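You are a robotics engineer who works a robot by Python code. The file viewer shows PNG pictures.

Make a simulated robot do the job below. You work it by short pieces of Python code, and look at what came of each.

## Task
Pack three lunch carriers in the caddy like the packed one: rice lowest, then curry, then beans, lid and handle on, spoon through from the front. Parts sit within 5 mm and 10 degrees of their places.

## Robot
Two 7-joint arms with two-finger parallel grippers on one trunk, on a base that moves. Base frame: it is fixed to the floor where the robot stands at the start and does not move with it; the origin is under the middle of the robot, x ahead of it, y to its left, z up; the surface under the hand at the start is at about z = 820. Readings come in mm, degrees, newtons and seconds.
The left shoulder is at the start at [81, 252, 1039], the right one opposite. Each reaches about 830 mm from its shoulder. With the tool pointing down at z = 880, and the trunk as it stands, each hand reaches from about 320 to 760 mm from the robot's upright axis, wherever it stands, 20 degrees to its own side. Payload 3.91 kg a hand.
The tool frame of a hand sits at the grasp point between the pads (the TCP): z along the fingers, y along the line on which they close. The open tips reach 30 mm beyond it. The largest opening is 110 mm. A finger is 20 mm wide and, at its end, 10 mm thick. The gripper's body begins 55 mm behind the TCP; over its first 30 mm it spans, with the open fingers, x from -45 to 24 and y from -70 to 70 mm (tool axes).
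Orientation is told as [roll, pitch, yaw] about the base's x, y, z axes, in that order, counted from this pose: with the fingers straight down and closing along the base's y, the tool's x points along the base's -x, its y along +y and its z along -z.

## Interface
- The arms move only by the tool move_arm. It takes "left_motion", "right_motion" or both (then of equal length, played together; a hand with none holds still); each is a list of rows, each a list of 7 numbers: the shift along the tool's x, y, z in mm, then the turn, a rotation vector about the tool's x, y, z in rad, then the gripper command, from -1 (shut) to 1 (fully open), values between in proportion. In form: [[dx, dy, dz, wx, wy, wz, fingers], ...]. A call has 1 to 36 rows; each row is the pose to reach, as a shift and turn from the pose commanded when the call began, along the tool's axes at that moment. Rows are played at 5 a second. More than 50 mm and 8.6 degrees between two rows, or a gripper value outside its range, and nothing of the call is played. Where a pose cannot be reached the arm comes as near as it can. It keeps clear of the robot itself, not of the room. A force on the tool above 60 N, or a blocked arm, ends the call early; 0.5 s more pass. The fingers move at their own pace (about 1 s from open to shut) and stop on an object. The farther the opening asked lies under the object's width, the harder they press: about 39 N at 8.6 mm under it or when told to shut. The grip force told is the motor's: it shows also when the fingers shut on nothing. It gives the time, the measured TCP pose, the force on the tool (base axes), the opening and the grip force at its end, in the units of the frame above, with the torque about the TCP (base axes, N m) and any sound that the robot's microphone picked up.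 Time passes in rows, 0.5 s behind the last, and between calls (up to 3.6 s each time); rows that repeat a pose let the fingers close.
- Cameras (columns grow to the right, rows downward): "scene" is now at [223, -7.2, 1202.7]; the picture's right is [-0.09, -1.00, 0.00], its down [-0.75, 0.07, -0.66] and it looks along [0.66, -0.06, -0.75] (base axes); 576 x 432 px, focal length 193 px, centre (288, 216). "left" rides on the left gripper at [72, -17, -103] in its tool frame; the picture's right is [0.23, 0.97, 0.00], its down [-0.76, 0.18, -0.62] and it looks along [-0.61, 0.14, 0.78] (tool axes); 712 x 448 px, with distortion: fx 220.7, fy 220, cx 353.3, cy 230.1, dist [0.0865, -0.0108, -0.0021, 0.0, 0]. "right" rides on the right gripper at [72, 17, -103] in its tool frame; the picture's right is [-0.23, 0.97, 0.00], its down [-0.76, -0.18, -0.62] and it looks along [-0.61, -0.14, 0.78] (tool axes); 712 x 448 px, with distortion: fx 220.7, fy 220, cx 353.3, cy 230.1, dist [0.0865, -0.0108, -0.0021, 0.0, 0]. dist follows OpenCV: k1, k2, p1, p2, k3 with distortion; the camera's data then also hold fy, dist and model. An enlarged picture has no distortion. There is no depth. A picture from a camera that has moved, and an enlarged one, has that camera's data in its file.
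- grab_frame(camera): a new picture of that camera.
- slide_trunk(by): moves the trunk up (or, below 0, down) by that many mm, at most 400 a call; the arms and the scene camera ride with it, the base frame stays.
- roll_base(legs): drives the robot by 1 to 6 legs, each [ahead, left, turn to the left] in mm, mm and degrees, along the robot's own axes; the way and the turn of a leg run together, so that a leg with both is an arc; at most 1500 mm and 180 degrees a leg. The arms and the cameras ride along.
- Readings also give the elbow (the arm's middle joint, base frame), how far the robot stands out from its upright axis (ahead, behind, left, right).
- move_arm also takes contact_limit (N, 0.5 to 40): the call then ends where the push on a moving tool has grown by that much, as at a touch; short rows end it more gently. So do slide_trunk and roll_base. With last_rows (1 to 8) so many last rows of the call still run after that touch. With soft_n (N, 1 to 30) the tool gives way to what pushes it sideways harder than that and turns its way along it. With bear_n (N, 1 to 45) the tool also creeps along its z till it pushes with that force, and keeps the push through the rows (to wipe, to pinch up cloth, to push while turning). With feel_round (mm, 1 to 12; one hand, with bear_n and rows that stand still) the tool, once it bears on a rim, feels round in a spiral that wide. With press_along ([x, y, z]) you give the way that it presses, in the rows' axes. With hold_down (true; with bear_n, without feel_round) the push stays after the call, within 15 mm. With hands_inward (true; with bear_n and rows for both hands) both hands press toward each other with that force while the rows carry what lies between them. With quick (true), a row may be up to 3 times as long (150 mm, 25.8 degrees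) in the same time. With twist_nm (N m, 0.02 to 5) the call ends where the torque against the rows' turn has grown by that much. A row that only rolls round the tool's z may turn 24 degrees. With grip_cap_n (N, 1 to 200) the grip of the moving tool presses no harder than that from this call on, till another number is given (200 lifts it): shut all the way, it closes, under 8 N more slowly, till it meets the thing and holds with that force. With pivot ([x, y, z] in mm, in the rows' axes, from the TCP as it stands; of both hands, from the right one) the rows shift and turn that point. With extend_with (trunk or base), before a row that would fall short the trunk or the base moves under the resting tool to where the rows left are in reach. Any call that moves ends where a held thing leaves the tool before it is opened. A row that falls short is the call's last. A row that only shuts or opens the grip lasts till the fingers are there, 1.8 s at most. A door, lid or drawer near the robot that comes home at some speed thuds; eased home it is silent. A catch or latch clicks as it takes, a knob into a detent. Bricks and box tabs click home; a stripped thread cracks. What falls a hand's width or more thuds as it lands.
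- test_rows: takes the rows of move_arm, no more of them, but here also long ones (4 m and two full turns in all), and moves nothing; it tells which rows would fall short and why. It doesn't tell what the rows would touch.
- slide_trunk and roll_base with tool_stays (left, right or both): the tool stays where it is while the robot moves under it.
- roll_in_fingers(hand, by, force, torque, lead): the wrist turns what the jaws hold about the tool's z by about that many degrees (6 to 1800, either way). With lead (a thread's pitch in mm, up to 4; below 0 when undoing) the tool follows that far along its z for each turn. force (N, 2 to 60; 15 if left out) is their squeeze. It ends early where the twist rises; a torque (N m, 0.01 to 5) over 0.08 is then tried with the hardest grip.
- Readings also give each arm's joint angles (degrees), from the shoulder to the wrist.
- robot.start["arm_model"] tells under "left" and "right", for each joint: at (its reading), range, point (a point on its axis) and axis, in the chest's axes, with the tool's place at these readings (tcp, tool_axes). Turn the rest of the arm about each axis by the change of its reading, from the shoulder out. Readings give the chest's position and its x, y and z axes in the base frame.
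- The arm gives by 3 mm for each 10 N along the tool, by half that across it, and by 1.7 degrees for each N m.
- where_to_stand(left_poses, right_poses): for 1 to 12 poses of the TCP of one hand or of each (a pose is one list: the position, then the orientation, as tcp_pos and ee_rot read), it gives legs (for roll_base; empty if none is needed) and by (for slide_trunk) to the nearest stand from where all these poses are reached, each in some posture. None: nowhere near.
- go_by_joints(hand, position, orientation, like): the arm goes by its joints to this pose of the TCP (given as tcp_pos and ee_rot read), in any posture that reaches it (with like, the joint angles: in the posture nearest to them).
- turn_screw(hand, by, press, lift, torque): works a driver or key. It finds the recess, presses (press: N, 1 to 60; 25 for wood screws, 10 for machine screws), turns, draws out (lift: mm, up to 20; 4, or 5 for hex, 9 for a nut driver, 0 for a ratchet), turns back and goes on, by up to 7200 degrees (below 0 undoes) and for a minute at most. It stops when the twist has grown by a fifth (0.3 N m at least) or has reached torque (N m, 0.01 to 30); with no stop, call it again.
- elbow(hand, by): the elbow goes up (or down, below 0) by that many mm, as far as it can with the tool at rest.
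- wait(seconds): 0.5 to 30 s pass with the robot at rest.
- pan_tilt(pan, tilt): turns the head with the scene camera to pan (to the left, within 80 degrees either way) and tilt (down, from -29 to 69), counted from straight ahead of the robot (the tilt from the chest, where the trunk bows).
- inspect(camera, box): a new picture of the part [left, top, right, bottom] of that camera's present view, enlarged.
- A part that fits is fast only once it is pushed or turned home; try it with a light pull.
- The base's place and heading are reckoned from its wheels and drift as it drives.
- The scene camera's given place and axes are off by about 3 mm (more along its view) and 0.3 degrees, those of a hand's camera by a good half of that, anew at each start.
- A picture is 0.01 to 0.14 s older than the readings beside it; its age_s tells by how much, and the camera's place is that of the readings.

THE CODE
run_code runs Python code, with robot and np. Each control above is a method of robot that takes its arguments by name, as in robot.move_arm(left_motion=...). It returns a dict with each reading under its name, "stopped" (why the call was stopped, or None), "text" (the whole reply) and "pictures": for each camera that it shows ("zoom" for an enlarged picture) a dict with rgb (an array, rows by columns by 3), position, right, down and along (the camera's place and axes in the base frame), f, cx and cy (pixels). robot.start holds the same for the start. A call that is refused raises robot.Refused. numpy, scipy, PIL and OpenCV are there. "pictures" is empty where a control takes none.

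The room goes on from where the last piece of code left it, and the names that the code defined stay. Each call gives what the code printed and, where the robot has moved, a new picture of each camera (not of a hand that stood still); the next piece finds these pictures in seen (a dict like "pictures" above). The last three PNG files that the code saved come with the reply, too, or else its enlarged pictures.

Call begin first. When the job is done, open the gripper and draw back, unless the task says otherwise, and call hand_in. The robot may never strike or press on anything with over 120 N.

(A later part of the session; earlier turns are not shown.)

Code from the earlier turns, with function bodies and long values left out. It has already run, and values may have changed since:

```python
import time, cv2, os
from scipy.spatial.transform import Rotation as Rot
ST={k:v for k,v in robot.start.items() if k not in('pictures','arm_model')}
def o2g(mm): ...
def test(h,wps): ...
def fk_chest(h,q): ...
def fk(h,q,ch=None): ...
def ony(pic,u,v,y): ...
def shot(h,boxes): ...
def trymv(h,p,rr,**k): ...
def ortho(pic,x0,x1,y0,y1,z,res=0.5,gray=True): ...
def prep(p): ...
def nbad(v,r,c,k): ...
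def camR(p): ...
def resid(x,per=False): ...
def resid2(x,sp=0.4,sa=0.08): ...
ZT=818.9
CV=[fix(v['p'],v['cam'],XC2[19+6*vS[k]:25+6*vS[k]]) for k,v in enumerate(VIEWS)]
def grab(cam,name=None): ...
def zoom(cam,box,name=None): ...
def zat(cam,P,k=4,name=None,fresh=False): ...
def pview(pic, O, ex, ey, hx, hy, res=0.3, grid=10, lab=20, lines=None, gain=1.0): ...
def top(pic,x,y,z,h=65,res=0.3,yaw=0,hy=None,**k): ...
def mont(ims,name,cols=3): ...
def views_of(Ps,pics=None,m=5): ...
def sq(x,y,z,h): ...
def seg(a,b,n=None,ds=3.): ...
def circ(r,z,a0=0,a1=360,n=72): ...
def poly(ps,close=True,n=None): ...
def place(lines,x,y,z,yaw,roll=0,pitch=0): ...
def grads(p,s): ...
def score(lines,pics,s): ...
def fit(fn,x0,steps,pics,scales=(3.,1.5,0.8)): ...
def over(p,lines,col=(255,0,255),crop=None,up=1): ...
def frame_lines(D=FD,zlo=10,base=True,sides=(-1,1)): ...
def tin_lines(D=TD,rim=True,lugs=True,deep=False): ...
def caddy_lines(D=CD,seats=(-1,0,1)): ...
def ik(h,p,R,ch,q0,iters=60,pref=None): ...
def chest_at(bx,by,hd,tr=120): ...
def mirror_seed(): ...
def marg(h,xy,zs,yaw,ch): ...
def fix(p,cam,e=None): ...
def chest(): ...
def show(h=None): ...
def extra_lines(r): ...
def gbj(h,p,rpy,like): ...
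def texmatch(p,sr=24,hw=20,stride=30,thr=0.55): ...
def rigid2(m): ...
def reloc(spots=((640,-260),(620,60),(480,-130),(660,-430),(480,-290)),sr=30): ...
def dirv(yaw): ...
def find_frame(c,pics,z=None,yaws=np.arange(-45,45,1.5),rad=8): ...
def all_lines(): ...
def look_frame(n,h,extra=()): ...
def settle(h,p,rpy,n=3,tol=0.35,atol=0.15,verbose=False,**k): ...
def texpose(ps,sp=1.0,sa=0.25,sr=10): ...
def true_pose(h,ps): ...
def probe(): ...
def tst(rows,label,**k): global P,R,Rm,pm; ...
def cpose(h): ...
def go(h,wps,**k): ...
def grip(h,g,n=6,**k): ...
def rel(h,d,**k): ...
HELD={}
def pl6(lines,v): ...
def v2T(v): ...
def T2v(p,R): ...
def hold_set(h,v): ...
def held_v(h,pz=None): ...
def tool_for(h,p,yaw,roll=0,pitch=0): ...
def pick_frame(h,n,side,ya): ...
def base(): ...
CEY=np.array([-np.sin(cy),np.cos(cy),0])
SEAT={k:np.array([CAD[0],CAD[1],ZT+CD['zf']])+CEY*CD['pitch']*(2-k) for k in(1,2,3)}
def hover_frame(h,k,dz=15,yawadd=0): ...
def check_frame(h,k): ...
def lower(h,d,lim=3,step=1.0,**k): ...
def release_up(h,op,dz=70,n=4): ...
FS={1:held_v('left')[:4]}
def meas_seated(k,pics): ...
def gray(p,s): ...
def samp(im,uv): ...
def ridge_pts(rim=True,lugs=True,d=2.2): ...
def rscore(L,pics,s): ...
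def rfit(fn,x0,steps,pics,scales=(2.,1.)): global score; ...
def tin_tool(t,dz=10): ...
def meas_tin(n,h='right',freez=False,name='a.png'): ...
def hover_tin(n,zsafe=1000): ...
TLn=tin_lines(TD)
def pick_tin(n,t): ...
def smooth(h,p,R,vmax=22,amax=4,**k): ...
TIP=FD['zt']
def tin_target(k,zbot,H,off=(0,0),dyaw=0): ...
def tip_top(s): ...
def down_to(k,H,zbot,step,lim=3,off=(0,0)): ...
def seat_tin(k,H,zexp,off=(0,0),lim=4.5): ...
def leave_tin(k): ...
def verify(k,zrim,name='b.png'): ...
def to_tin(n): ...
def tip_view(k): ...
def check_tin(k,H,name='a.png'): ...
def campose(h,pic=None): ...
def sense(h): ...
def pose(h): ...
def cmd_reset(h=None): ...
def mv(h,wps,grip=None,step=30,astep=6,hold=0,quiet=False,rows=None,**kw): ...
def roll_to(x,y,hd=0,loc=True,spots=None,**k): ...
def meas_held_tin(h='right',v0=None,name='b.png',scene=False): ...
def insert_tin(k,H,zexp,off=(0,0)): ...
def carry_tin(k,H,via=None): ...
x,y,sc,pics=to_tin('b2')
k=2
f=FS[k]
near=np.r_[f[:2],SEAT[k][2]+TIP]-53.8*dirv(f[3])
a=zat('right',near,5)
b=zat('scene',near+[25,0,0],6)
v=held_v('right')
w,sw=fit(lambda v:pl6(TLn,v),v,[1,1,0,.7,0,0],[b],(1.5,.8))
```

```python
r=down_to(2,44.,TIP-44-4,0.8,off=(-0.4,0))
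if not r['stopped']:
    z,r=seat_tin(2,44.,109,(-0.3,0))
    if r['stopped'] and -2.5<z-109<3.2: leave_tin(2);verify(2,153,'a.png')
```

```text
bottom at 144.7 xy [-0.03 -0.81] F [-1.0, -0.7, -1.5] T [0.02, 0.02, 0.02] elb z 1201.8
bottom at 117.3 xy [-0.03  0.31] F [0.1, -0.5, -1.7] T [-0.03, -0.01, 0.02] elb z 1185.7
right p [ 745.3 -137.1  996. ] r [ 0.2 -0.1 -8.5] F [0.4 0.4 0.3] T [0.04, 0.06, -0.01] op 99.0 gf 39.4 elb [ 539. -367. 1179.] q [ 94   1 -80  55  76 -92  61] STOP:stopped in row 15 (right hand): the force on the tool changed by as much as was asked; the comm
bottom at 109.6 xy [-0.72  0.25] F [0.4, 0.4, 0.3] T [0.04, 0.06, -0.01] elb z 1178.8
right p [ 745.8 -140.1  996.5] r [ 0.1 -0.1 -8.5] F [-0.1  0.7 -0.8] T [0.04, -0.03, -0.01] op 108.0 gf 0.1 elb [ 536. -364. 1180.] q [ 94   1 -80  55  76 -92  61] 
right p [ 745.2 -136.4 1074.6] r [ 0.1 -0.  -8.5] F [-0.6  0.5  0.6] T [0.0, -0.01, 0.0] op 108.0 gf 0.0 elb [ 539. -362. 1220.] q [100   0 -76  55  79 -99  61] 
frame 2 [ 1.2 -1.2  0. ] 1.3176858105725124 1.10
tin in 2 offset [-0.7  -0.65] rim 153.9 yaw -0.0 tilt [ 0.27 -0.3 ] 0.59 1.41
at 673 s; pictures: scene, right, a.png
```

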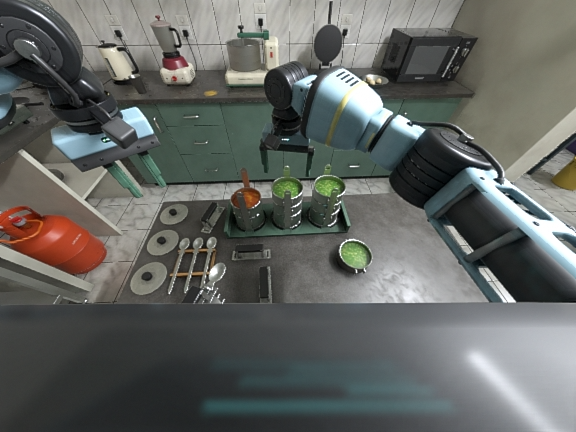

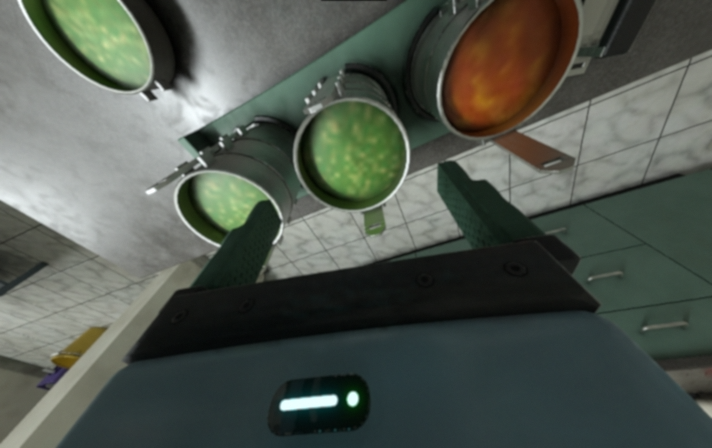

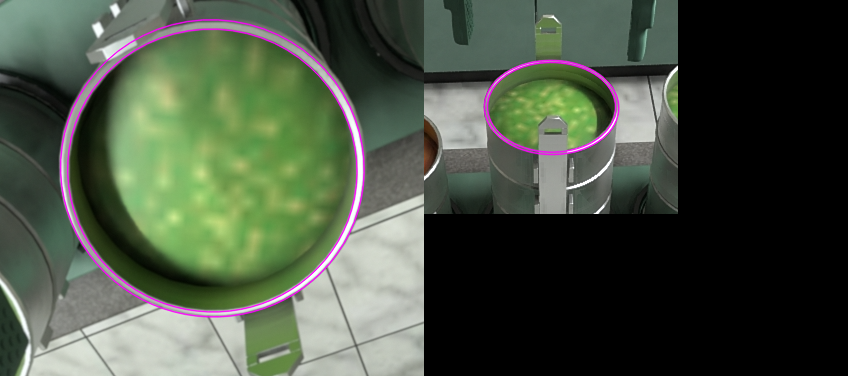

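```python
go('right',[([620,-480,1100],[0,0,-5])],quiet=True)
roll_to(175,5,0)
grab('scene');b=zat('scene',SEAT[1]+[0,0,100],4.2);v=meas_seated(1,[b])
x,y,sc,pics=to_tin('b1')
```

```text
rolled [177.9, 0.0, -0.3] None [] chest [180.1, 1.9, 1236.8]
reloc n [43, 11, 54, 43, 44] shift [-0.53  0.03] rot -0.02 res 0.08 base [177.79   0.42] -0.27
frame 1 [ 0.54 -0.77  0.  ] 2.7370783823781806 1.10
right p [ 579.8 -350.7  934.4] r [-0.1  0.1 -4.9] F [-0.2 -0.5 -0.2] T [0.0, 0.01, 0.01] op 108.0 gf 0.1 elb [ 348. -546. 1173.] q [ 80  66 -80 112  77 -82  50] 
b1 ridge [ 582.01 -350.87  862.9     4.61] 0.78 edges [ 582.29 -350.94  862.9     5.16] 1.31 d [ 0.69  0.38  0.   -0.09] h 44.0
at 681 s; pictures: scene, right, left, a.png
```

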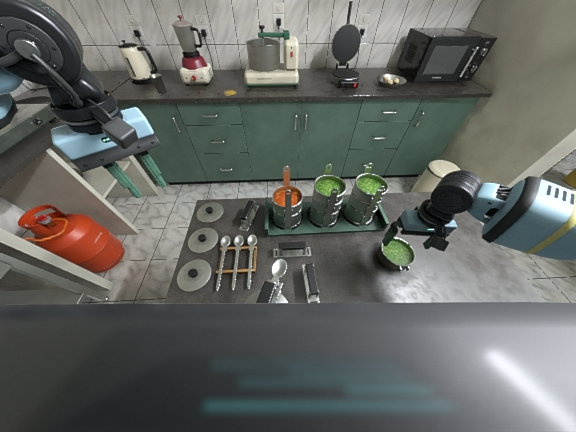

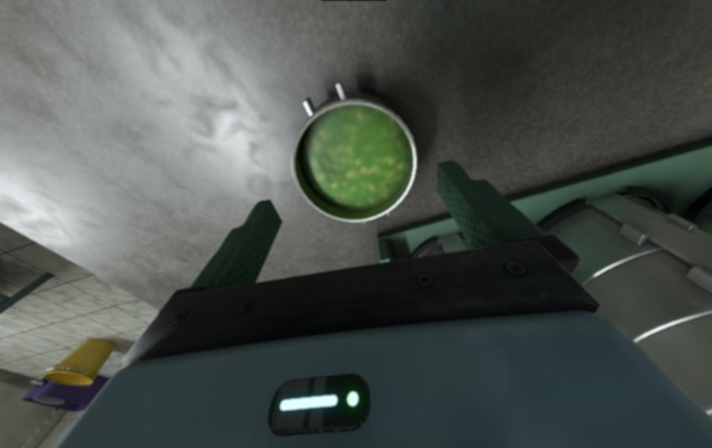

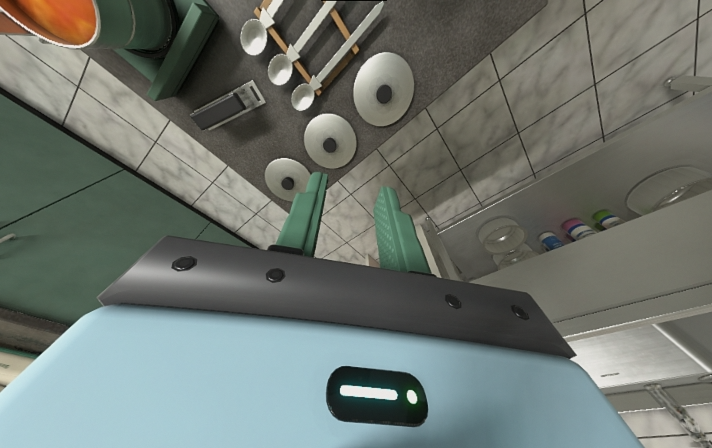

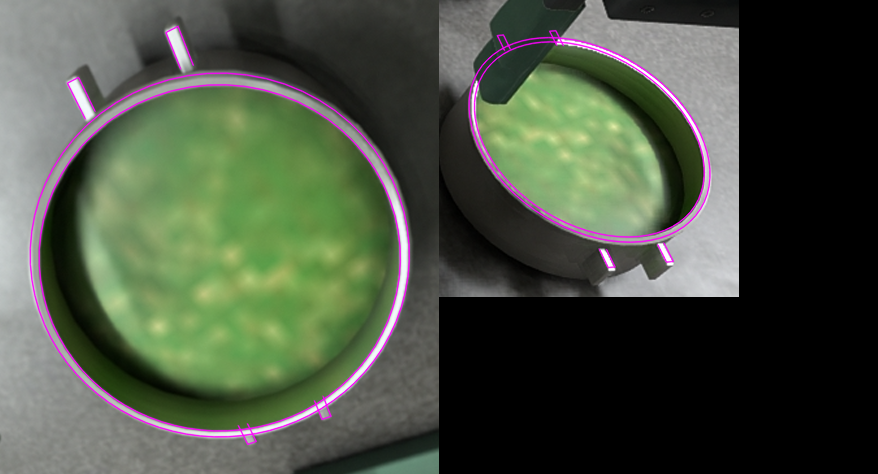

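```python
v=pick_tin('b1',(x+y)/2)
carry_tin(1,44.);check_tin(1,44.)
```

```text
right p [ 580.  -350.3  873.6] r [-0.3  0.1 -4.9] F [0.5 0.6 0.3] T [-0.03, -0.01, 0.01] op 108.0 gf 0.1 elb [ 349. -536. 1147.] q [ 74  64 -82 107  72 -76  50] 
right p [ 579.9 -350.1  873.6] r [-0.3  0.1 -4.9] F [ 0.  -0.3  0.5] T [0.03, 0.0, -0.02] op 98.9 gf 39.5 elb [ 349. -536. 1147.] q [ 74  64 -82 107  72 -76  50] 
right p [ 580.5 -353.6  892.9] r [-0.   0.1 -4.9] F [ 0.1  0.1 -1.1] T [0.03, 0.02, -0.04] op 98.9 gf 38.9 elb [ 346. -538. 1155.] q [ 76  65 -81 108  73 -78  49] 
held tin d [-0.67  0.01  0.42  0.5   0.    0.  ] scores [1.29 1.29 1.29 1.29 1.29 1.29]
in hand [-1.66 -0.59 10.3 ] obj tilt [ 0.21 -0.1 ]
right p [ 740.4   -0.5 1086.3] r [-0.3  0.2 -7.6] F [-0.3 -0.7 -1.4] T [-0.01, -0.01, -0.02] op 98.8 gf 39.0 elb [ 534. -224. 1239.] q [104   0 -81  53  84 -98  60] 
tin-frame: reading [1.44 1.14] yaw -0.1 | head [0.83 2.69] yaw 2.1 0.91 1.30 frame moved [ 1.48 -1.1  -0.99] | cmd [0.24 0.19] bottom over tip 7.0
at 700 s; pictures: scene, right, b.png, a.png
```

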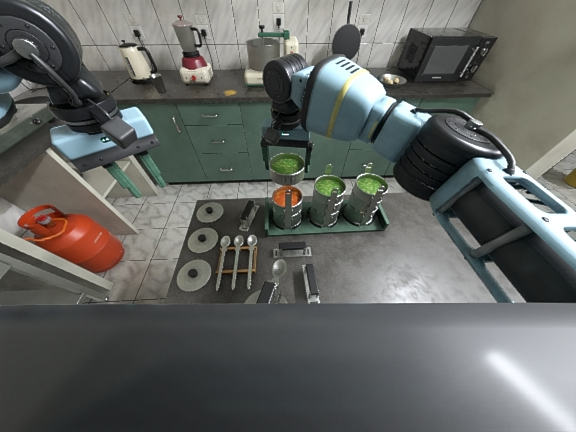

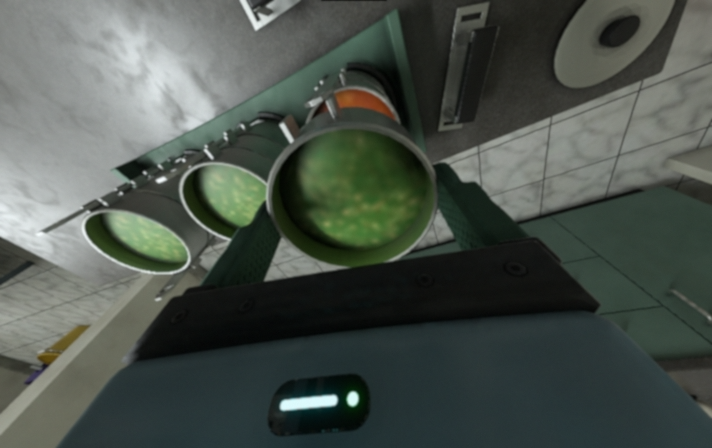

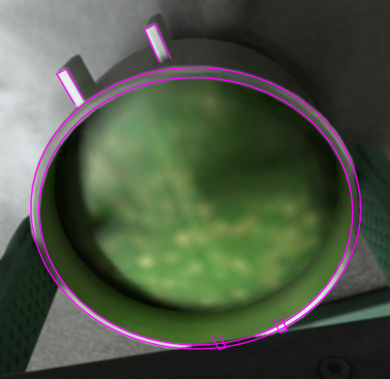

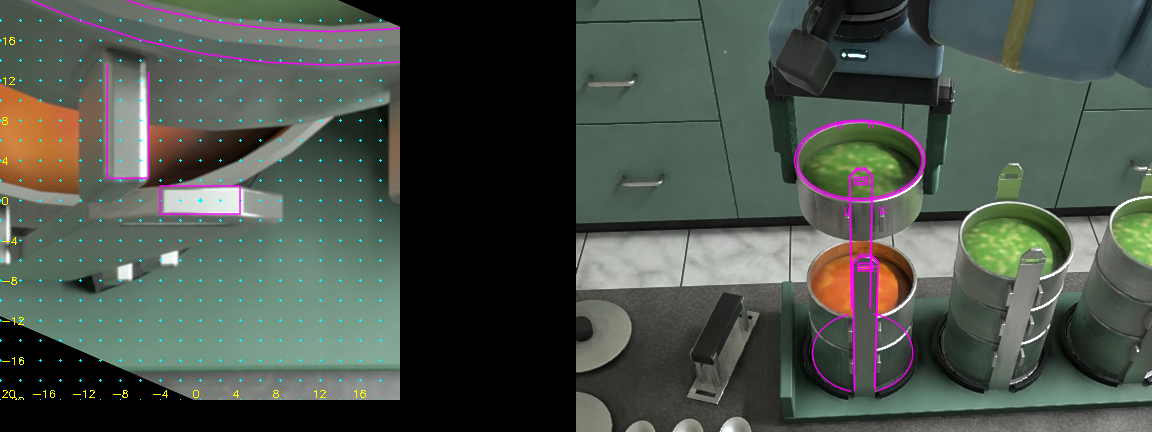

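```python
HELD['right']=(HELD['right'][0],HELD['right'][1]@Rot.from_euler('z',0.6,degrees=True).as_matrix())
r=down_to(1,44.,TIP-10,1.2)
if not r['stopped']: r=down_to(1,44.,TIP-44-4,1.2)
if not r['stopped']:
    z,r=seat_tin(1,44.,109,(0,0))
    if r['stopped'] and -2.5<z-109<3.2:
        leave_tin(1);verify(1,153,'a.png')
        go('right',[([600,-330,1130],[0,0,0])])
```

```text
bottom at 180.7 xy [-0.17 -0.18] F [-0.7, 0.0, -2.1] T [-0.02, -0.01, 0.02] elb z 1231.3
bottom at 146.2 xy [1.1  0.36] F [1.0, -0.2, -1.1] T [-0.01, 0.02, 0.01] elb z 1210.8
bottom at 116.2 xy [ 0.87 -1.05] F [-0.1, -0.7, -1.5] T [0.02, 0.01, -0.01] elb z 1194.2
right p [739.3  -1.7 996.3] r [-0.1  0.1 -8. ] F [-0.2 -0.2 -0.6] T [0.02, -0.01, -0.01] op 98.8 gf 39.0 elb [ 533. -224. 1190.] q [ 97   1 -84  54  81 -90  61] STOP:stopped in row 14 (right hand): the force on the tool changed by as much as was asked; the comm
bottom at 109.8 xy [0.38 0.1 ] F [-0.2, -0.2, -0.6] T [0.02, -0.01, -0.01] elb z 1189.5
right p [739.3  -1.8 996.2] r [-0.1  0.1 -8. ] F [0.  0.4 0.6] T [0.04, 0.02, 0.01] op 108.1 gf 0.0 elb [ 533. -224. 1190.] q [ 97   1 -84  54  81 -90  61] 
right p [ 739.    -0.6 1073.4] r [ 0.   0.1 -8.1] F [-0.2  0.7 -0.7] T [0.01, 0.02, -0.03] op 108.1 gf 0.1 elb [ 531. -224. 1226.] q [103   1 -80  54  83 -97  61] 
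frame 1 [ 0.35 -0.59  0.  ] 2.2850284116312816 0.91
tin in 1 offset [ 0.37 -0.03] rim 153.1 yaw -0.1 tilt [ 0.03 -0.54] 0.60 1.36
right p [ 599.8 -330.7 1129.7] r [ 0.1  0.  -0.3] F [-1.1  0.   0.3] T [-0.01, 0.03, 0.0] op 108.1 gf 0.1 elb [ 383. -532. 1236.] q [ 102   62  -71  110   95 -106   48]
at 726 s; pictures: scene, right, a.png
```

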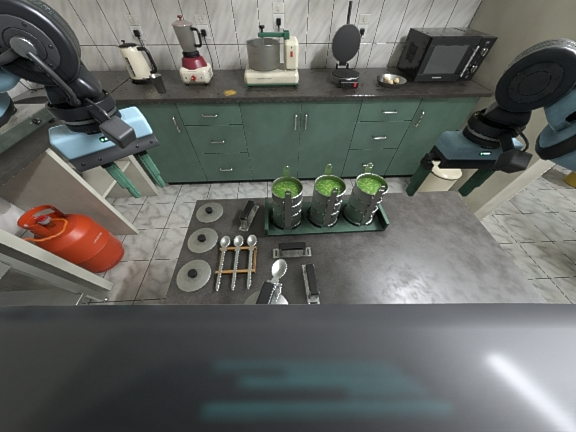

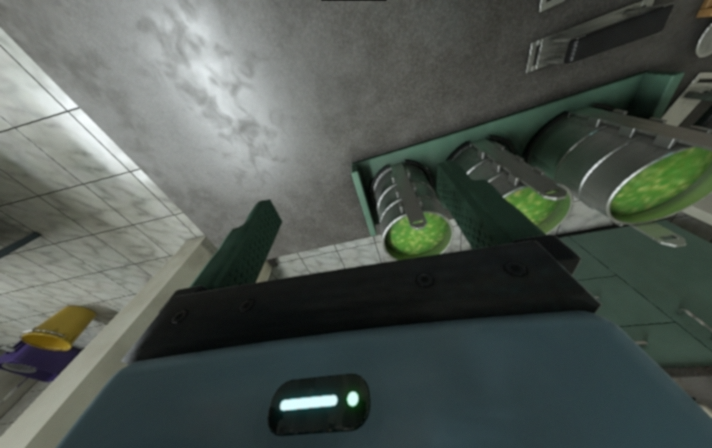

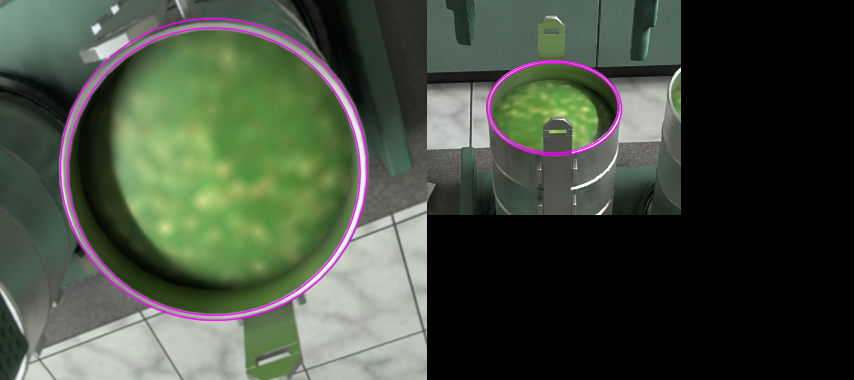

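```python
MV=[]
def multi(targets,k=3):
    grab('left');ps=[zat('left',t,k) for t in targets]
    e,n,res=texpose(ps,sr=10);print('texpose',e,n,round(res,3))
    for p in ps:
        if n>=10:
            R=Rot.from_rotvec(np.radians(e[3:])).as_matrix()@camR(p);p.update(position=p['position']+e[:3],right=R[:,0],down=R[:,1],along=R[:,2])
        MV.append(p)
go('left',[([640,230,1060],[0,0,0])],grip=1.0,quiet=True);multi([(650,300,830),(600,170,840),(760,130,850),(520,290,830)])
go('left',[([720,230,1040],[0,0,80])],quiet=True);multi([(650,300,830),(600,170,840),(760,130,850),(770,300,830)])
go('left',[([600,200,1060],[0,0,80]),([580,170,1060],[0,0,150])],quiet=True,astep=8);multi([(650,300,830),(600,170,840),(520,290,830)])
grab('scene')
for t in [(650,300,830),(600,170,840),(760,130,850),(770,300,830),(520,290,830),(610,-10,850),(500,-70,850)]: MV.append(zat('scene',t,5.5))
ks=views_of(sq(650,292,826,52),MV);print(ks)
mont([top(MV[k],650,292,ZT+7,h=62,res=0.4) for k in ks],'a.png',4)
ks=views_of(sq(590,165,840,60),MV);print(ks)
mont([top(MV[k],590,165,ZT+20,h=65,hy=105,res=0.4) for k in ks][:4],'b.png',4)
```

```text
texpose [ 1.44  0.44  0.1   0.08  0.04 -0.02] 74 0.028
texpose [ 0.65 -1.13 -1.36  0.05  0.07 -0.04] 61 0.026
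texpose [ 0.75  0.32 -1.46  0.01  0.03  0.03] 92 0.02
[0, 4, 7, 8, 11, 12]
[9, 12]
at 735 s; pictures: scene, left, a.png, b.png
```

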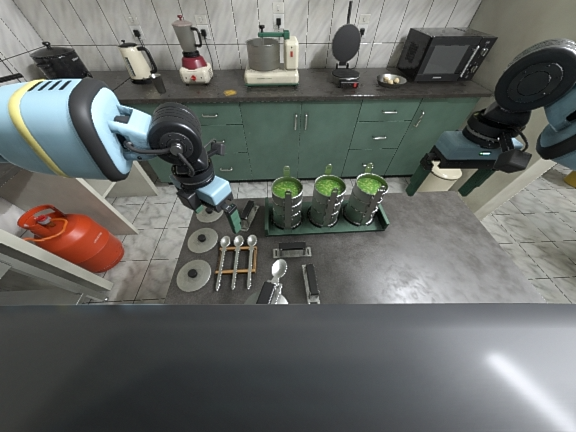

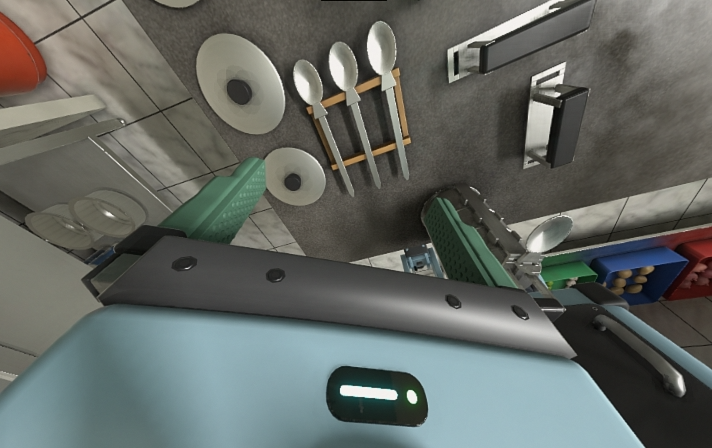

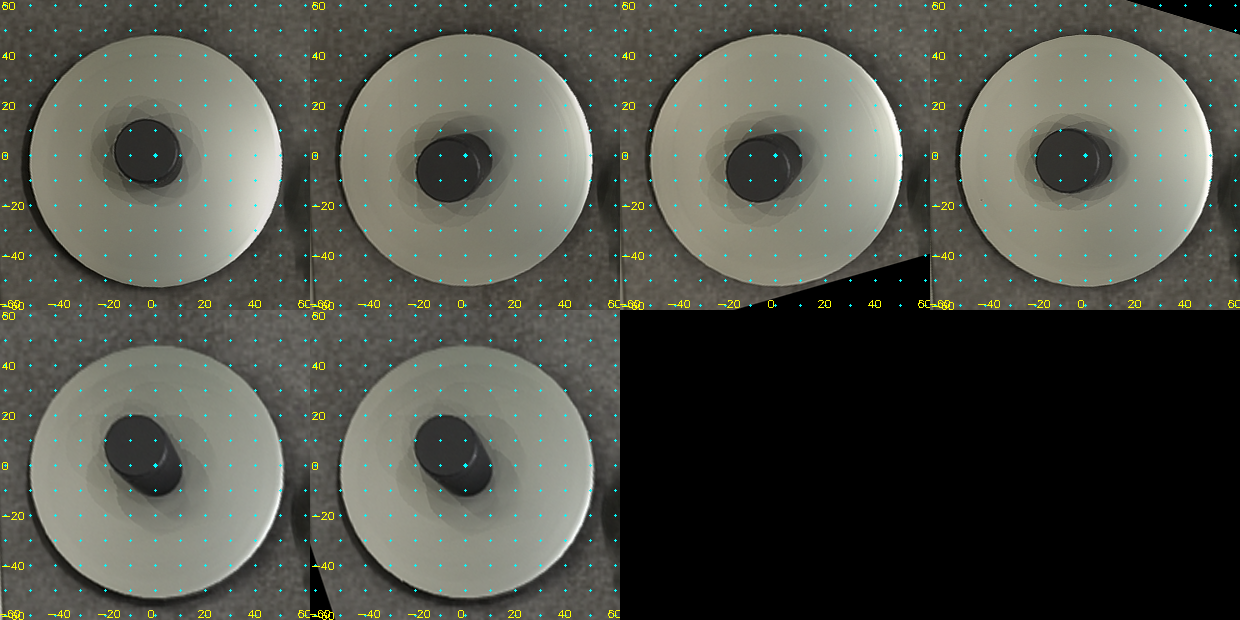

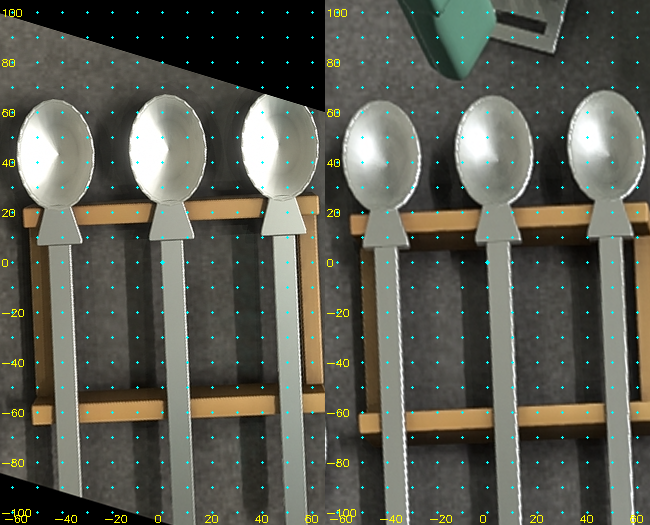

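```python
LD=dict(R=50.2,zf=7.,rk=12.,zk=22.)
def lid_lines(D=LD): return [circ(D['R'],D['zf']),circ(D['rk'],D['zk'],n=48)]
keys=list(LD);pics=[MV[k] for k in[0,4,8,11]]
x,sc=fit(lambda v:place(lid_lines(dict(zip(keys,v[2:]))),v[0],v[1],ZT,0),[648,292]+[LD[k] for k in keys],[1,1,.5,1,.5,2],pics,(3,1.5,.8));print(x,sc)
LD=dict(zip(keys,x[2:]));LLn=lid_lines(LD);LID={}
for n,c in {1:(518,285),2:(648,292),3:(775,298)}.items():
    pics=[MV[k] for k in views_of(sq(*c,826,40),MV)]
    x,sc=fit(lambda v:place(LLn,v[0],v[1],ZT,0),c,[2,2],pics,(6,3,1.5,.8));LID[n]=x;print(n,x,sc,len(pics))
# spoon: origin at the shoulder (stem/neck joint) on the top face, +x toward the tip
SD=dict(L=127.,w=4.5,lt=9.,wt=2.,ws=9.,ln=15.,wn=5.,cb=-36.,a=22.,b=15.2,zb=1.)
def spoon_lines(D=SD,bowl=True):
    L=[]
    for s in(-1,1):
        L+=[seg((0,s*D['w'],0),(D['L']-D['lt'],s*D['w'],0),30),seg((D['L']-D['lt'],s*D['w'],0),(D['L'],s*D['wt'],0),8),seg((0,s*D['ws'],0),(-D['ln'],s*D['wn'],0),8),seg((0,s*D['ws'],0),(0,s*D['w'],0),5)]
    L.append(seg((D['L'],-D['wt'],0),(D['L'],D['wt'],0),6))
    if bowl:
        t=np.radians(np.linspace(20,340,49));L.append(np.stack([D['cb']+D['a']*np.cos(t),D['b']*np.sin(t),np.full(49,D['zb'])],1))
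    return L
pics=[MV[k] for k in(1,5,9,12,10)];keys=list(SD)
x,sc=fit(lambda v:place(spoon_lines(),*v),[599.5,161,ZT+20.5,182.8],[1,1,1,.3],pics,(3,1.5,.8));print(x,sc)
best=max([(score(place(spoon_lines(dict(SD,L=l)),*x),pics,1.5),l) for l in np.arange(115,140,1.)]);print(best);SD['L']=best[1]
x,sc=fit(lambda v:place(spoon_lines(dict(zip(keys,v[4:]))),*v[:4]),list(x)+[SD[k] for k in keys],[.5,.5,.5,.2,1,.3,1,.3,.5,1,.5,.7,.5,.3,1],pics,(1.2,.7));SD=dict(zip(keys,x[4:]));print(x[:4],x[2]-ZT,{k:round(float(v),1) for k,v in SD.items()},sc)
SLn=spoon_lines(SD);SP={2:x[:4]}
for n,d in((1,-45),(3,45)):
    y,sc=fit(lambda v:place(SLn,*v),x[:4]+np.r_[d*CEY,0],[1,1,.3,.3],pics,(3,1.5,.8));SP[n]=y;print(n,y,sc)
mont([over(p,sum([place(SLn,*SP[n]) for n in SP],[])) for p in pics[:2]],'a.png')
mont([MV[k]['rgb'] for k in(2,6)],'b.png');mont([MV[k]['rgb'] for k in(16,17)],'c.png')
```

```text
[647.73 291.86  50.61   5.98  12.42  22.26] 1.9358139149148308
1 [522.67 285.85] 1.8189926370334382 2
2 [647.73 291.82] 1.882610385749691 7
3 [772.66 297.71] 1.5836116185451525 5
[599.06 161.18 837.02 182.41] 1.553289157666383
(np.float64(1.7583823756152785), np.float64(115.0))
[598.92 161.3  837.09 182.5 ] 18.191024080886336 {'L': 107.4, 'w': 4.5, 'lt': 8.2, 'wt': 4.5, 'ws': 9.4, 'ln': 15.2, 'wn': 5.3, 'cb': -35.9, 'a': 22.4, 'b': 15.6, 'zb': 0.4} 1.727880686040422
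1 [600.93 116.19 837.13 182.52] 1.395567694681607
3 [596.96 206.33 837.14 182.48] 1.8194489782931094
at 735 s; pictures: a.png, b.png, c.png
```

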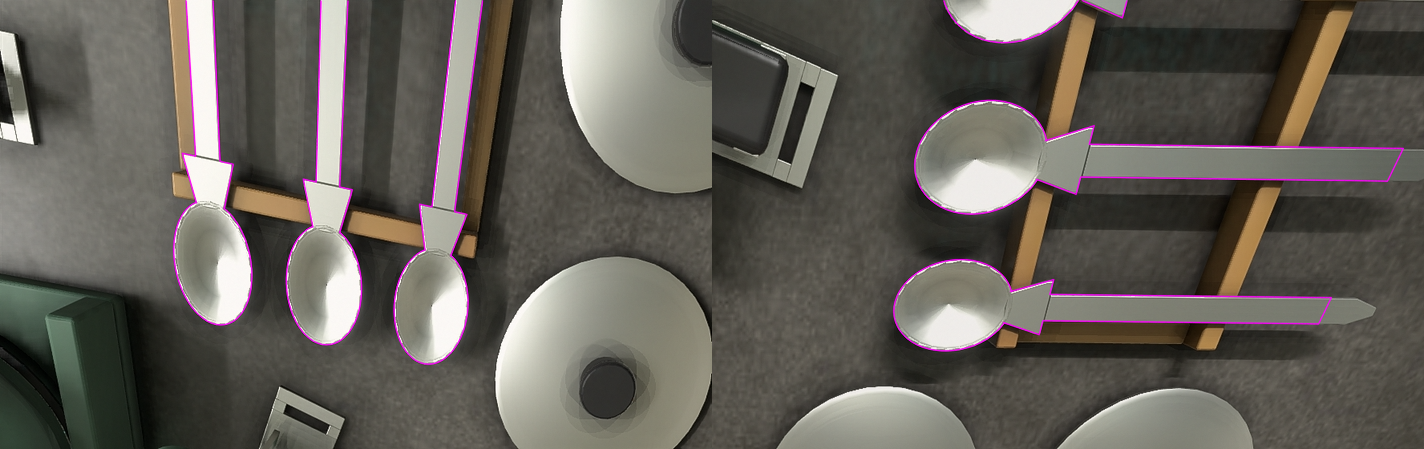

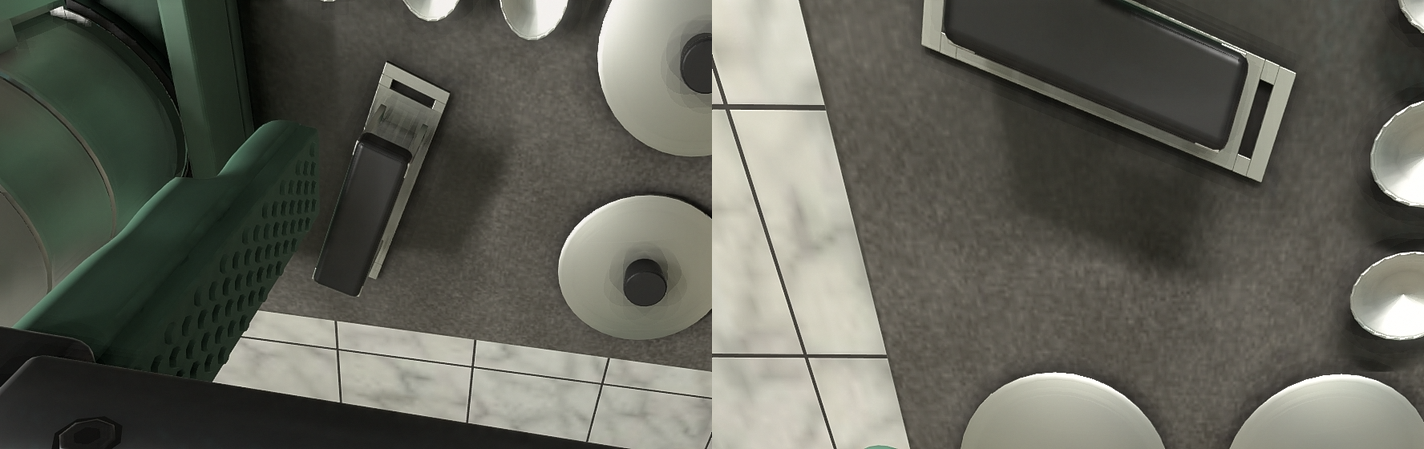

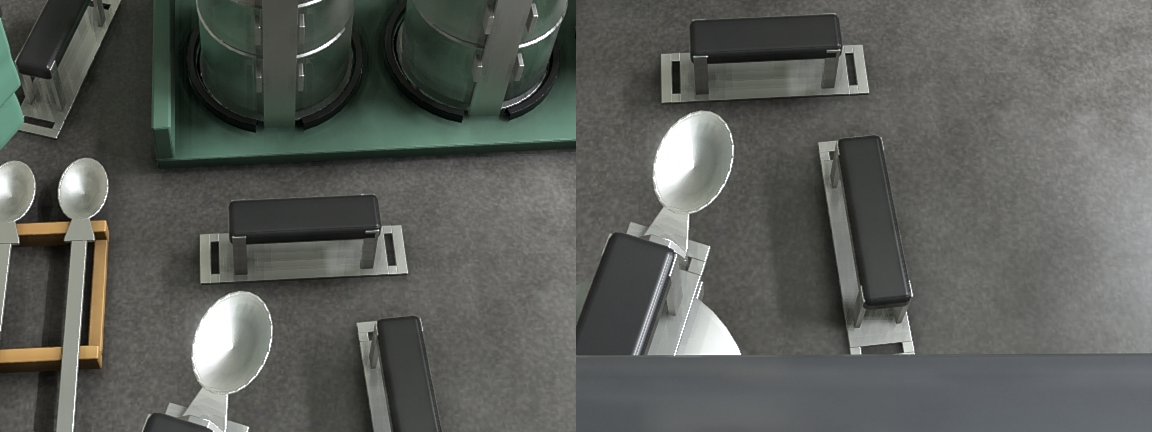

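```python
s=SP[3];c=s[:3]+120*dirv(s[3])
ims=[top(MV[k],*c,h=15,hy=25,res=0.12,yaw=s[3],grid=2,lab=4) for k in views_of(sq(*c,10),MV)[:3]]
mont(ims,'a.png')
H0={1:(608,-18,92),2:(508,-77,2),3:(762,133,-12)}
ims=[]
for n,(x,y,ya) in H0.items():
    for k in views_of(np.array([[x,y,822]])+np.outer([-40,40],dirv(ya)),MV)[:2]: ims.append(top(MV[k],x,y,ZT+3,h=30,hy=80,res=0.25,yaw=ya,grid=5,lab=10));print(n,k)
mont(ims,'b.png',6)
```

```text
1 16
1 17
2 17
3 2
3 13
at 735 s; pictures: a.png, b.png
```

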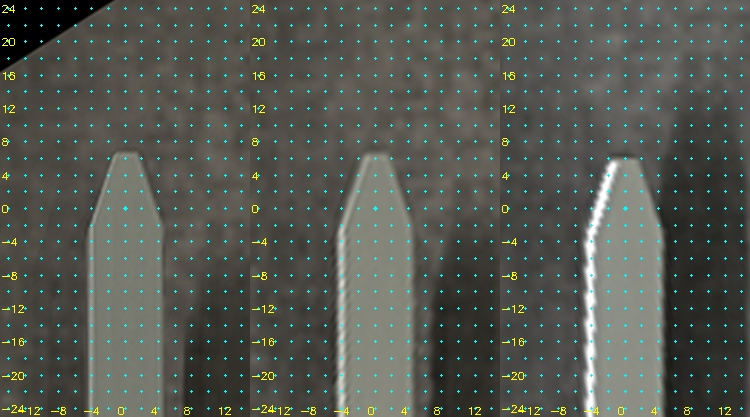

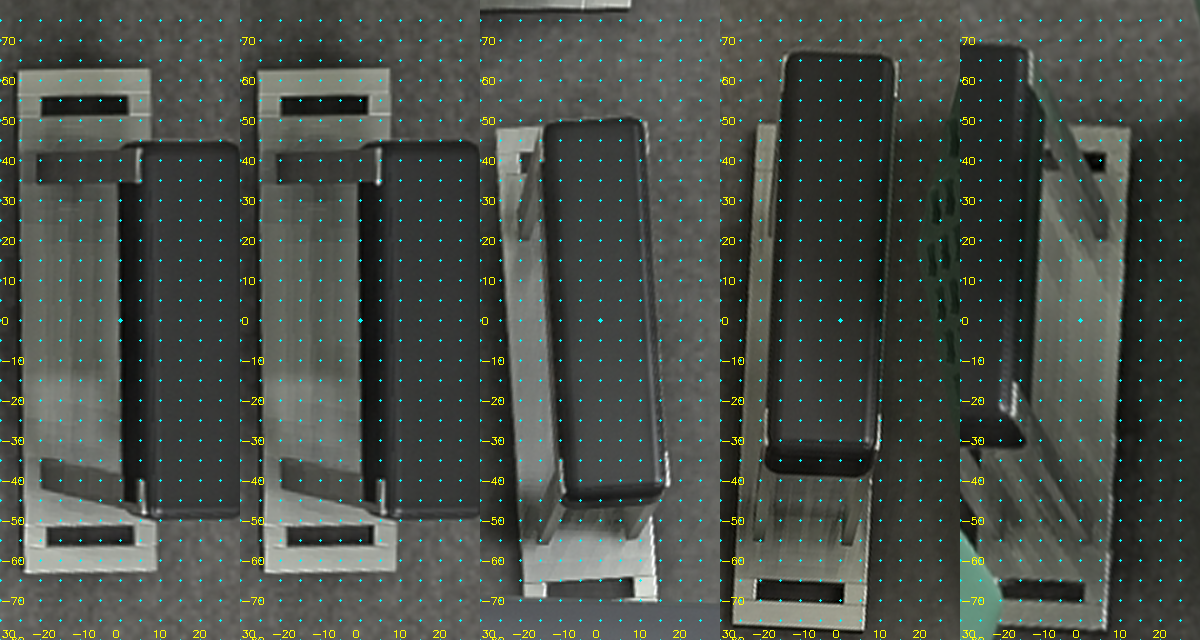

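```python
SD.update(L=126.5,lt=9.,wt=1.5,w=4.45);SLn=spoon_lines(SD)
HD=dict(hx=63.,hy=16.5,tp=3.,s0=51.3,s1=56.5,sw=11.,gx=42.,gy=11.5,gz=53.)
def rect(x0,x1,y0,y1,z,n=None): return poly([(x0,y0,z),(x1,y0,z),(x1,y1,z),(x0,y1,z)],True,n)
def handle_lines(D=HD,grip=True):
    L=rect(-D['hx'],D['hx'],-D['hy'],D['hy'],D['tp'],14)+rect(D['s0'],D['s1'],-D['sw'],D['sw'],D['tp'],7)+rect(-D['s1'],-D['s0'],-D['sw'],D['sw'],D['tp'],7)
    if grip: L+=rect(-D['gx'],D['gx'],-D['gy'],D['gy'],D['gz'],14)
    return L
HN={};H0={1:np.r_[np.array([608,-18])+8.3*dirv(182)[:2],92.5],2:np.r_[np.array([508,-77])-14*dirv(2)[:2]+[0,6],5.5],3:np.r_[np.array([762,133])-14*dirv(-12)[:2]+7*dirv(78)[:2],-15]}
ALLV=MV+CV;HP={}
for n,c in H0.items():
    pics=[ALLV[k] for k in views_of(np.array([[c[0],c[1],822]])+np.outer([-45,45],dirv(c[2])),ALLV)];HP[n]=pics
    x,sc=fit(lambda v:place(handle_lines(grip=False),v[0],v[1],ZT,v[2]),c,[1,1,1],pics,(3,1.5,.8));HN[n]=x
    gz=max([(score(place(handle_lines(dict(HD,gz=z))[-4:],x[0],x[1],ZT,x[2]),pics,1.2),z) for z in np.arange(35,65,1.)])
    print(n,x,sc,len(pics),gz)
keys=list(HD);HD['gz']=gz[1]
for n in(1,3):
    x,sc=fit(lambda v:place(handle_lines(dict(zip(keys,v[3:]))),v[0],v[1],ZT,v[2]),list(HN[n])+[HD[k] for k in keys],[.5,.5,.3]+[.5]*len(keys),HP[n],(1.2,.7));print(x[:3],dict(zip(keys,x[3:].round(1).tolist())))
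mont([over(HP[n][0],place(handle_lines(HD),*HN[n][:2],ZT,HN[n][2]),crop=25,up=2) for n in HN],'a.png')
```

```text
1 [599.74 -18.47  92.73] 1.587080198445015 15 (np.float64(1.0218499855755503), np.float64(51.0))
2 [493.94 -71.9    5.5 ] 1.253992179606201 12 (np.float64(1.1674444957406427), np.float64(51.0))
3 [749.79 142.69 -14.93] 1.3974191338544482 7 (np.float64(1.0287570327118565), np.float64(39.0))
[600.1  -18.54  92.74] {'hx': 62.9, 'hy': 16.5, 'tp': 2.5, 's0': 51.5, 's1': 56.1, 'sw': 10.9, 'gx': 44.3, 'gy': 13.0, 'gz': 42.0}
[749.72 142.85 -14.94] {'hx': 62.8, 'hy': 16.7, 'tp': 2.8, 's0': 51.3, 's1': 56.2, 'sw': 10.9, 'gx': 43.1, 'gy': 12.1, 'gz': 40.2}
at 735 s; pictures: a.png
```

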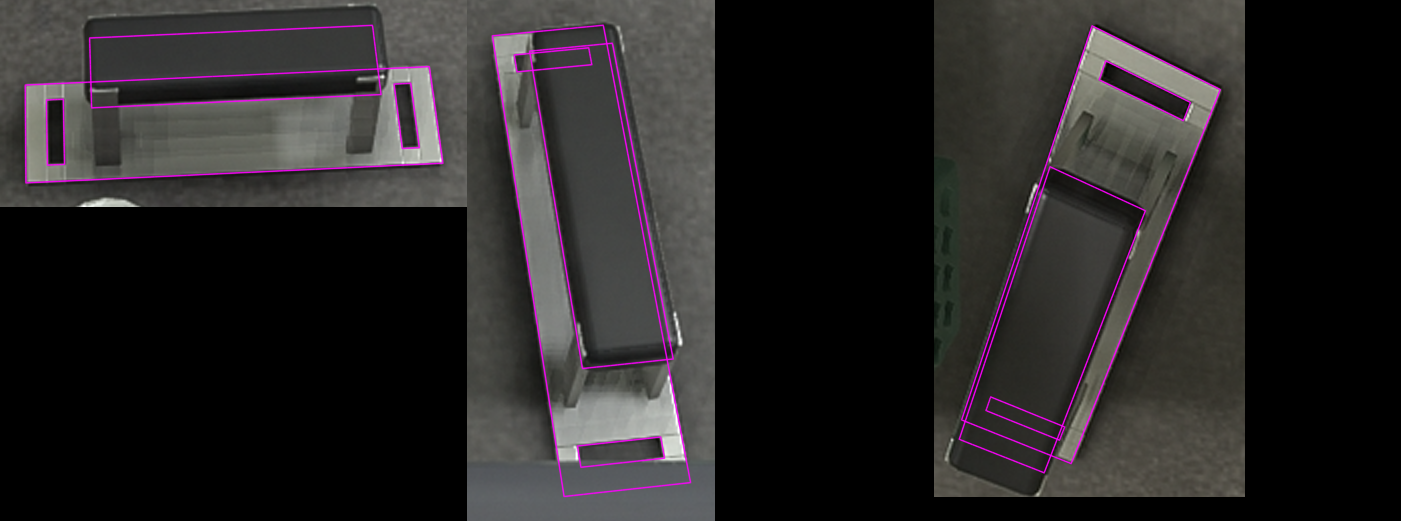

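```python
HD.update(tp=2.7,s0=51.4,s1=56.15,sw=10.9,gx=42.5,gy=11.5,gz=52.);HLn=handle_lines(HD)
go('left',[([600,260,1130],[0,0,93])],quiet=True)
roll_to(198,-160,0,spots=((640,-260),(620,60),(560,-170),(660,-430),(560,-330)))
def meas_lid(n):
    grab('left');grab('scene');c=np.r_[LID[n],ZT+10];pics=[zat('left',c,2.6),zat('scene',c,6)]
    x,sc=fit(lambda v:place(LLn,v[0],v[1],ZT,0),LID[n],[1,1],pics[:1],(3,1.5,.8))
    y,s2=fit(lambda v:place(LLn,v[0],v[1],ZT,0),LID[n],[1,1],pics[1:],(3,1.5,.8))
    print('lid',n,'hand d',x-LID[n],'%.2f'%sc,'head d',y-LID[n],'%.2f'%s2)
    mont([over(pics[0],place(LLn,*x,ZT,0),crop=30),over(pics[1],place(LLn,*y,ZT,0),crop=30)],'a.png')
    return sc>1.2 and np.abs(x-LID[n]).max()<3
def hover_lid(n,ya=93):
    c=np.r_[LID[n],ZT+41];p,R=cpose('left');w=[([c[0],c[1],max(p[2],1075)],[0,0,ya]),(c+[0,0,45],[0,0,ya])]
    t=test('left',w+[(c,[0,0,ya])])
    if 'every row' not in t: raise RuntimeError(t)
    go('left',w,grip=o2g(44));return meas_lid(n)
print(hover_lid(3))
```

```text
rolled [193.7, -160.3, -0.1] None [] chest [200.6, -159.6, 1236.0]
reloc n [42, 3, 67, 63, 89] shift [ 0.22 -0.71] rot -0.06 res 0.06 base [ 194.03 -160.18] -0.13
left p [775.3 300.1 904. ] r [ 0.   0.2 93.2] F [0.1 0.4 0.7] T [-0.04, 0.0, -0.06] op 43.7 gf 0.1 elb [ 478.  297. 1187.] q [  96   42 -104   48  -81   71  -82] 
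lid 3 hand d [ 0.46 -0.04] 1.74 head d [ 0.05 -0.15] 1.67
True
at 743 s; pictures: scene, right, left, a.png
```

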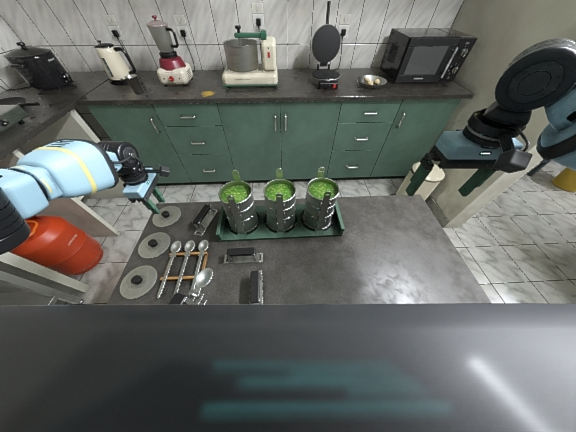

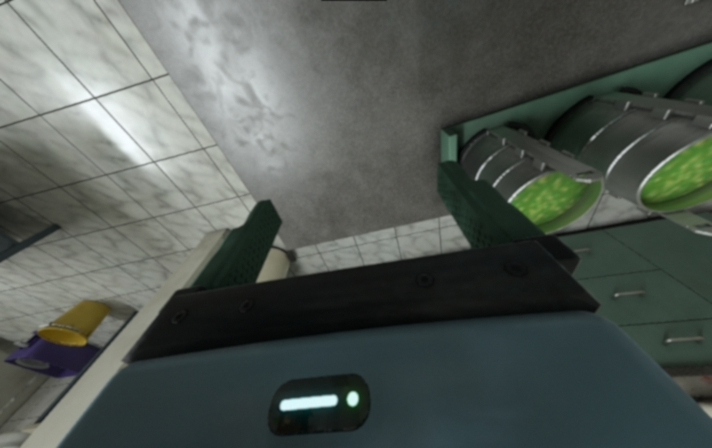

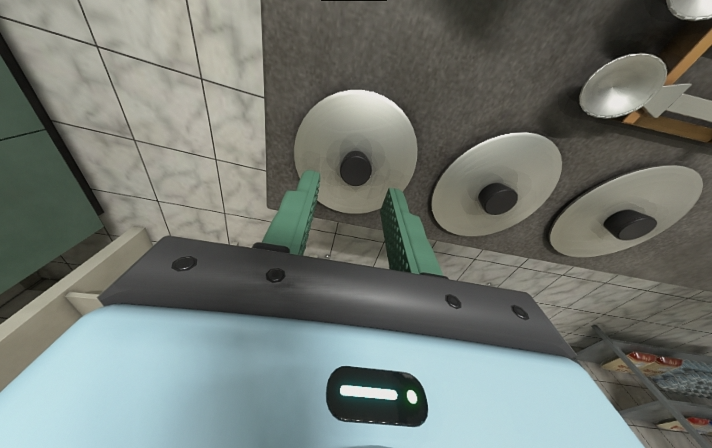

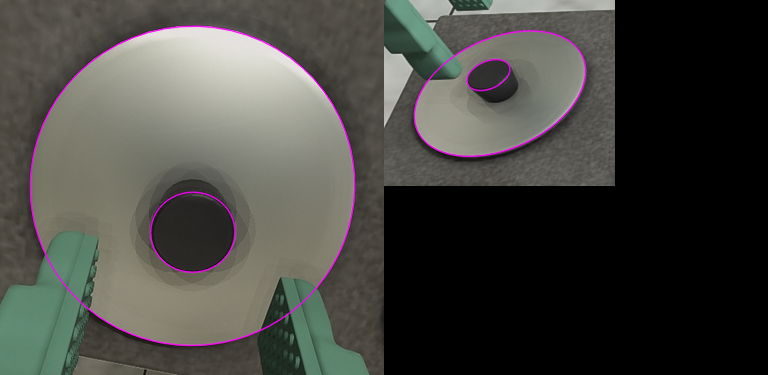

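```python
def meas_held(h,lines,free=(1,1,.5,0,.5,.5),k=1.9,scene=True,name='b.png',c=None):
    grab(h);sense(h);v0=held_v(h);c=v0[:3] if c is None else c;pics=[zat(h,c,k)]
    if scene: grab('scene');pics.append(zat('scene',c,6))
    y,s2=fit(lambda v:pl6(lines,v),v0,free,pics[:1],(3,1.5,.8))
    z,s3=fit(lambda v:pl6(lines,v),y,free,pics,(1.5,.8))
    print('held d',y-v0,'%.2f'%s2,'| with head d',z-v0,'%.2f'%s3);hold_set(h,y)
    mont([over(p,pl6(lines,y),crop=30) for p in pics],name);return y
def pick_lid(n,ya=93):
    c=np.r_[LID[n],ZT+40.5]
    go('left',[(c+[0,0,14],[0,0,ya])],step=8,quiet=True)
    go('left',[(c,[0,0,ya])],step=1.5,contact_limit=3)
    grip('left',o2g(30),n=2,quiet=True);grip('left',o2g(12),n=5)
    if not 19<ST['left_opening']<27: raise RuntimeError('bad grip')
    p,Rm=pose('left');HELD['left']=(Rm.T@(np.r_[LID[n],ZT]-p),Rm.T)
    rel('left',[0,0,20],step=4,hold=3)
    return meas_held('left',LLn)
v=pick_lid(3)
```

```text
left p [773.2 296.8 860.6] r [ 0.1 -0.1 92.9] F [ 0.2  0.6 -0.1] T [-0.01, 0.02, -0.01] op 43.7 gf 0.1 elb [ 487.  285. 1162.] q [  91   40 -104   44  -81   68  -84] 
left p [773.2 296.8 860.6] r [ 0.1 -0.1 92.9] F [-0.2  0.8 -0.7] T [-0.02, -0.05, 0.02] op 24.2 gf 39.0 elb [ 484.  284. 1160.] q [  91   40 -104   44  -81   68  -84] 
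left p [772.1 297.4 879.5] r [ 0.  -0.2 92.9] F [ 0.3 -0.1 -0.7] T [-0.05, 0.01, -0.04] op 24.2 gf 39.2 elb [ 484.  290. 1175.] q [  94   42 -104   47  -82   69  -82] 
held d [ 0.64 -1.12  1.14  0.   -0.13 -0.25] 1.55 | with head d [ 0.61 -1.03  0.89  0.    0.03 -0.39] 1.38
in hand [ 0.28 -0.13 40.56] obj tilt [-0.03 -0.3 ]
at 751 s; pictures: scene, left, b.png
```

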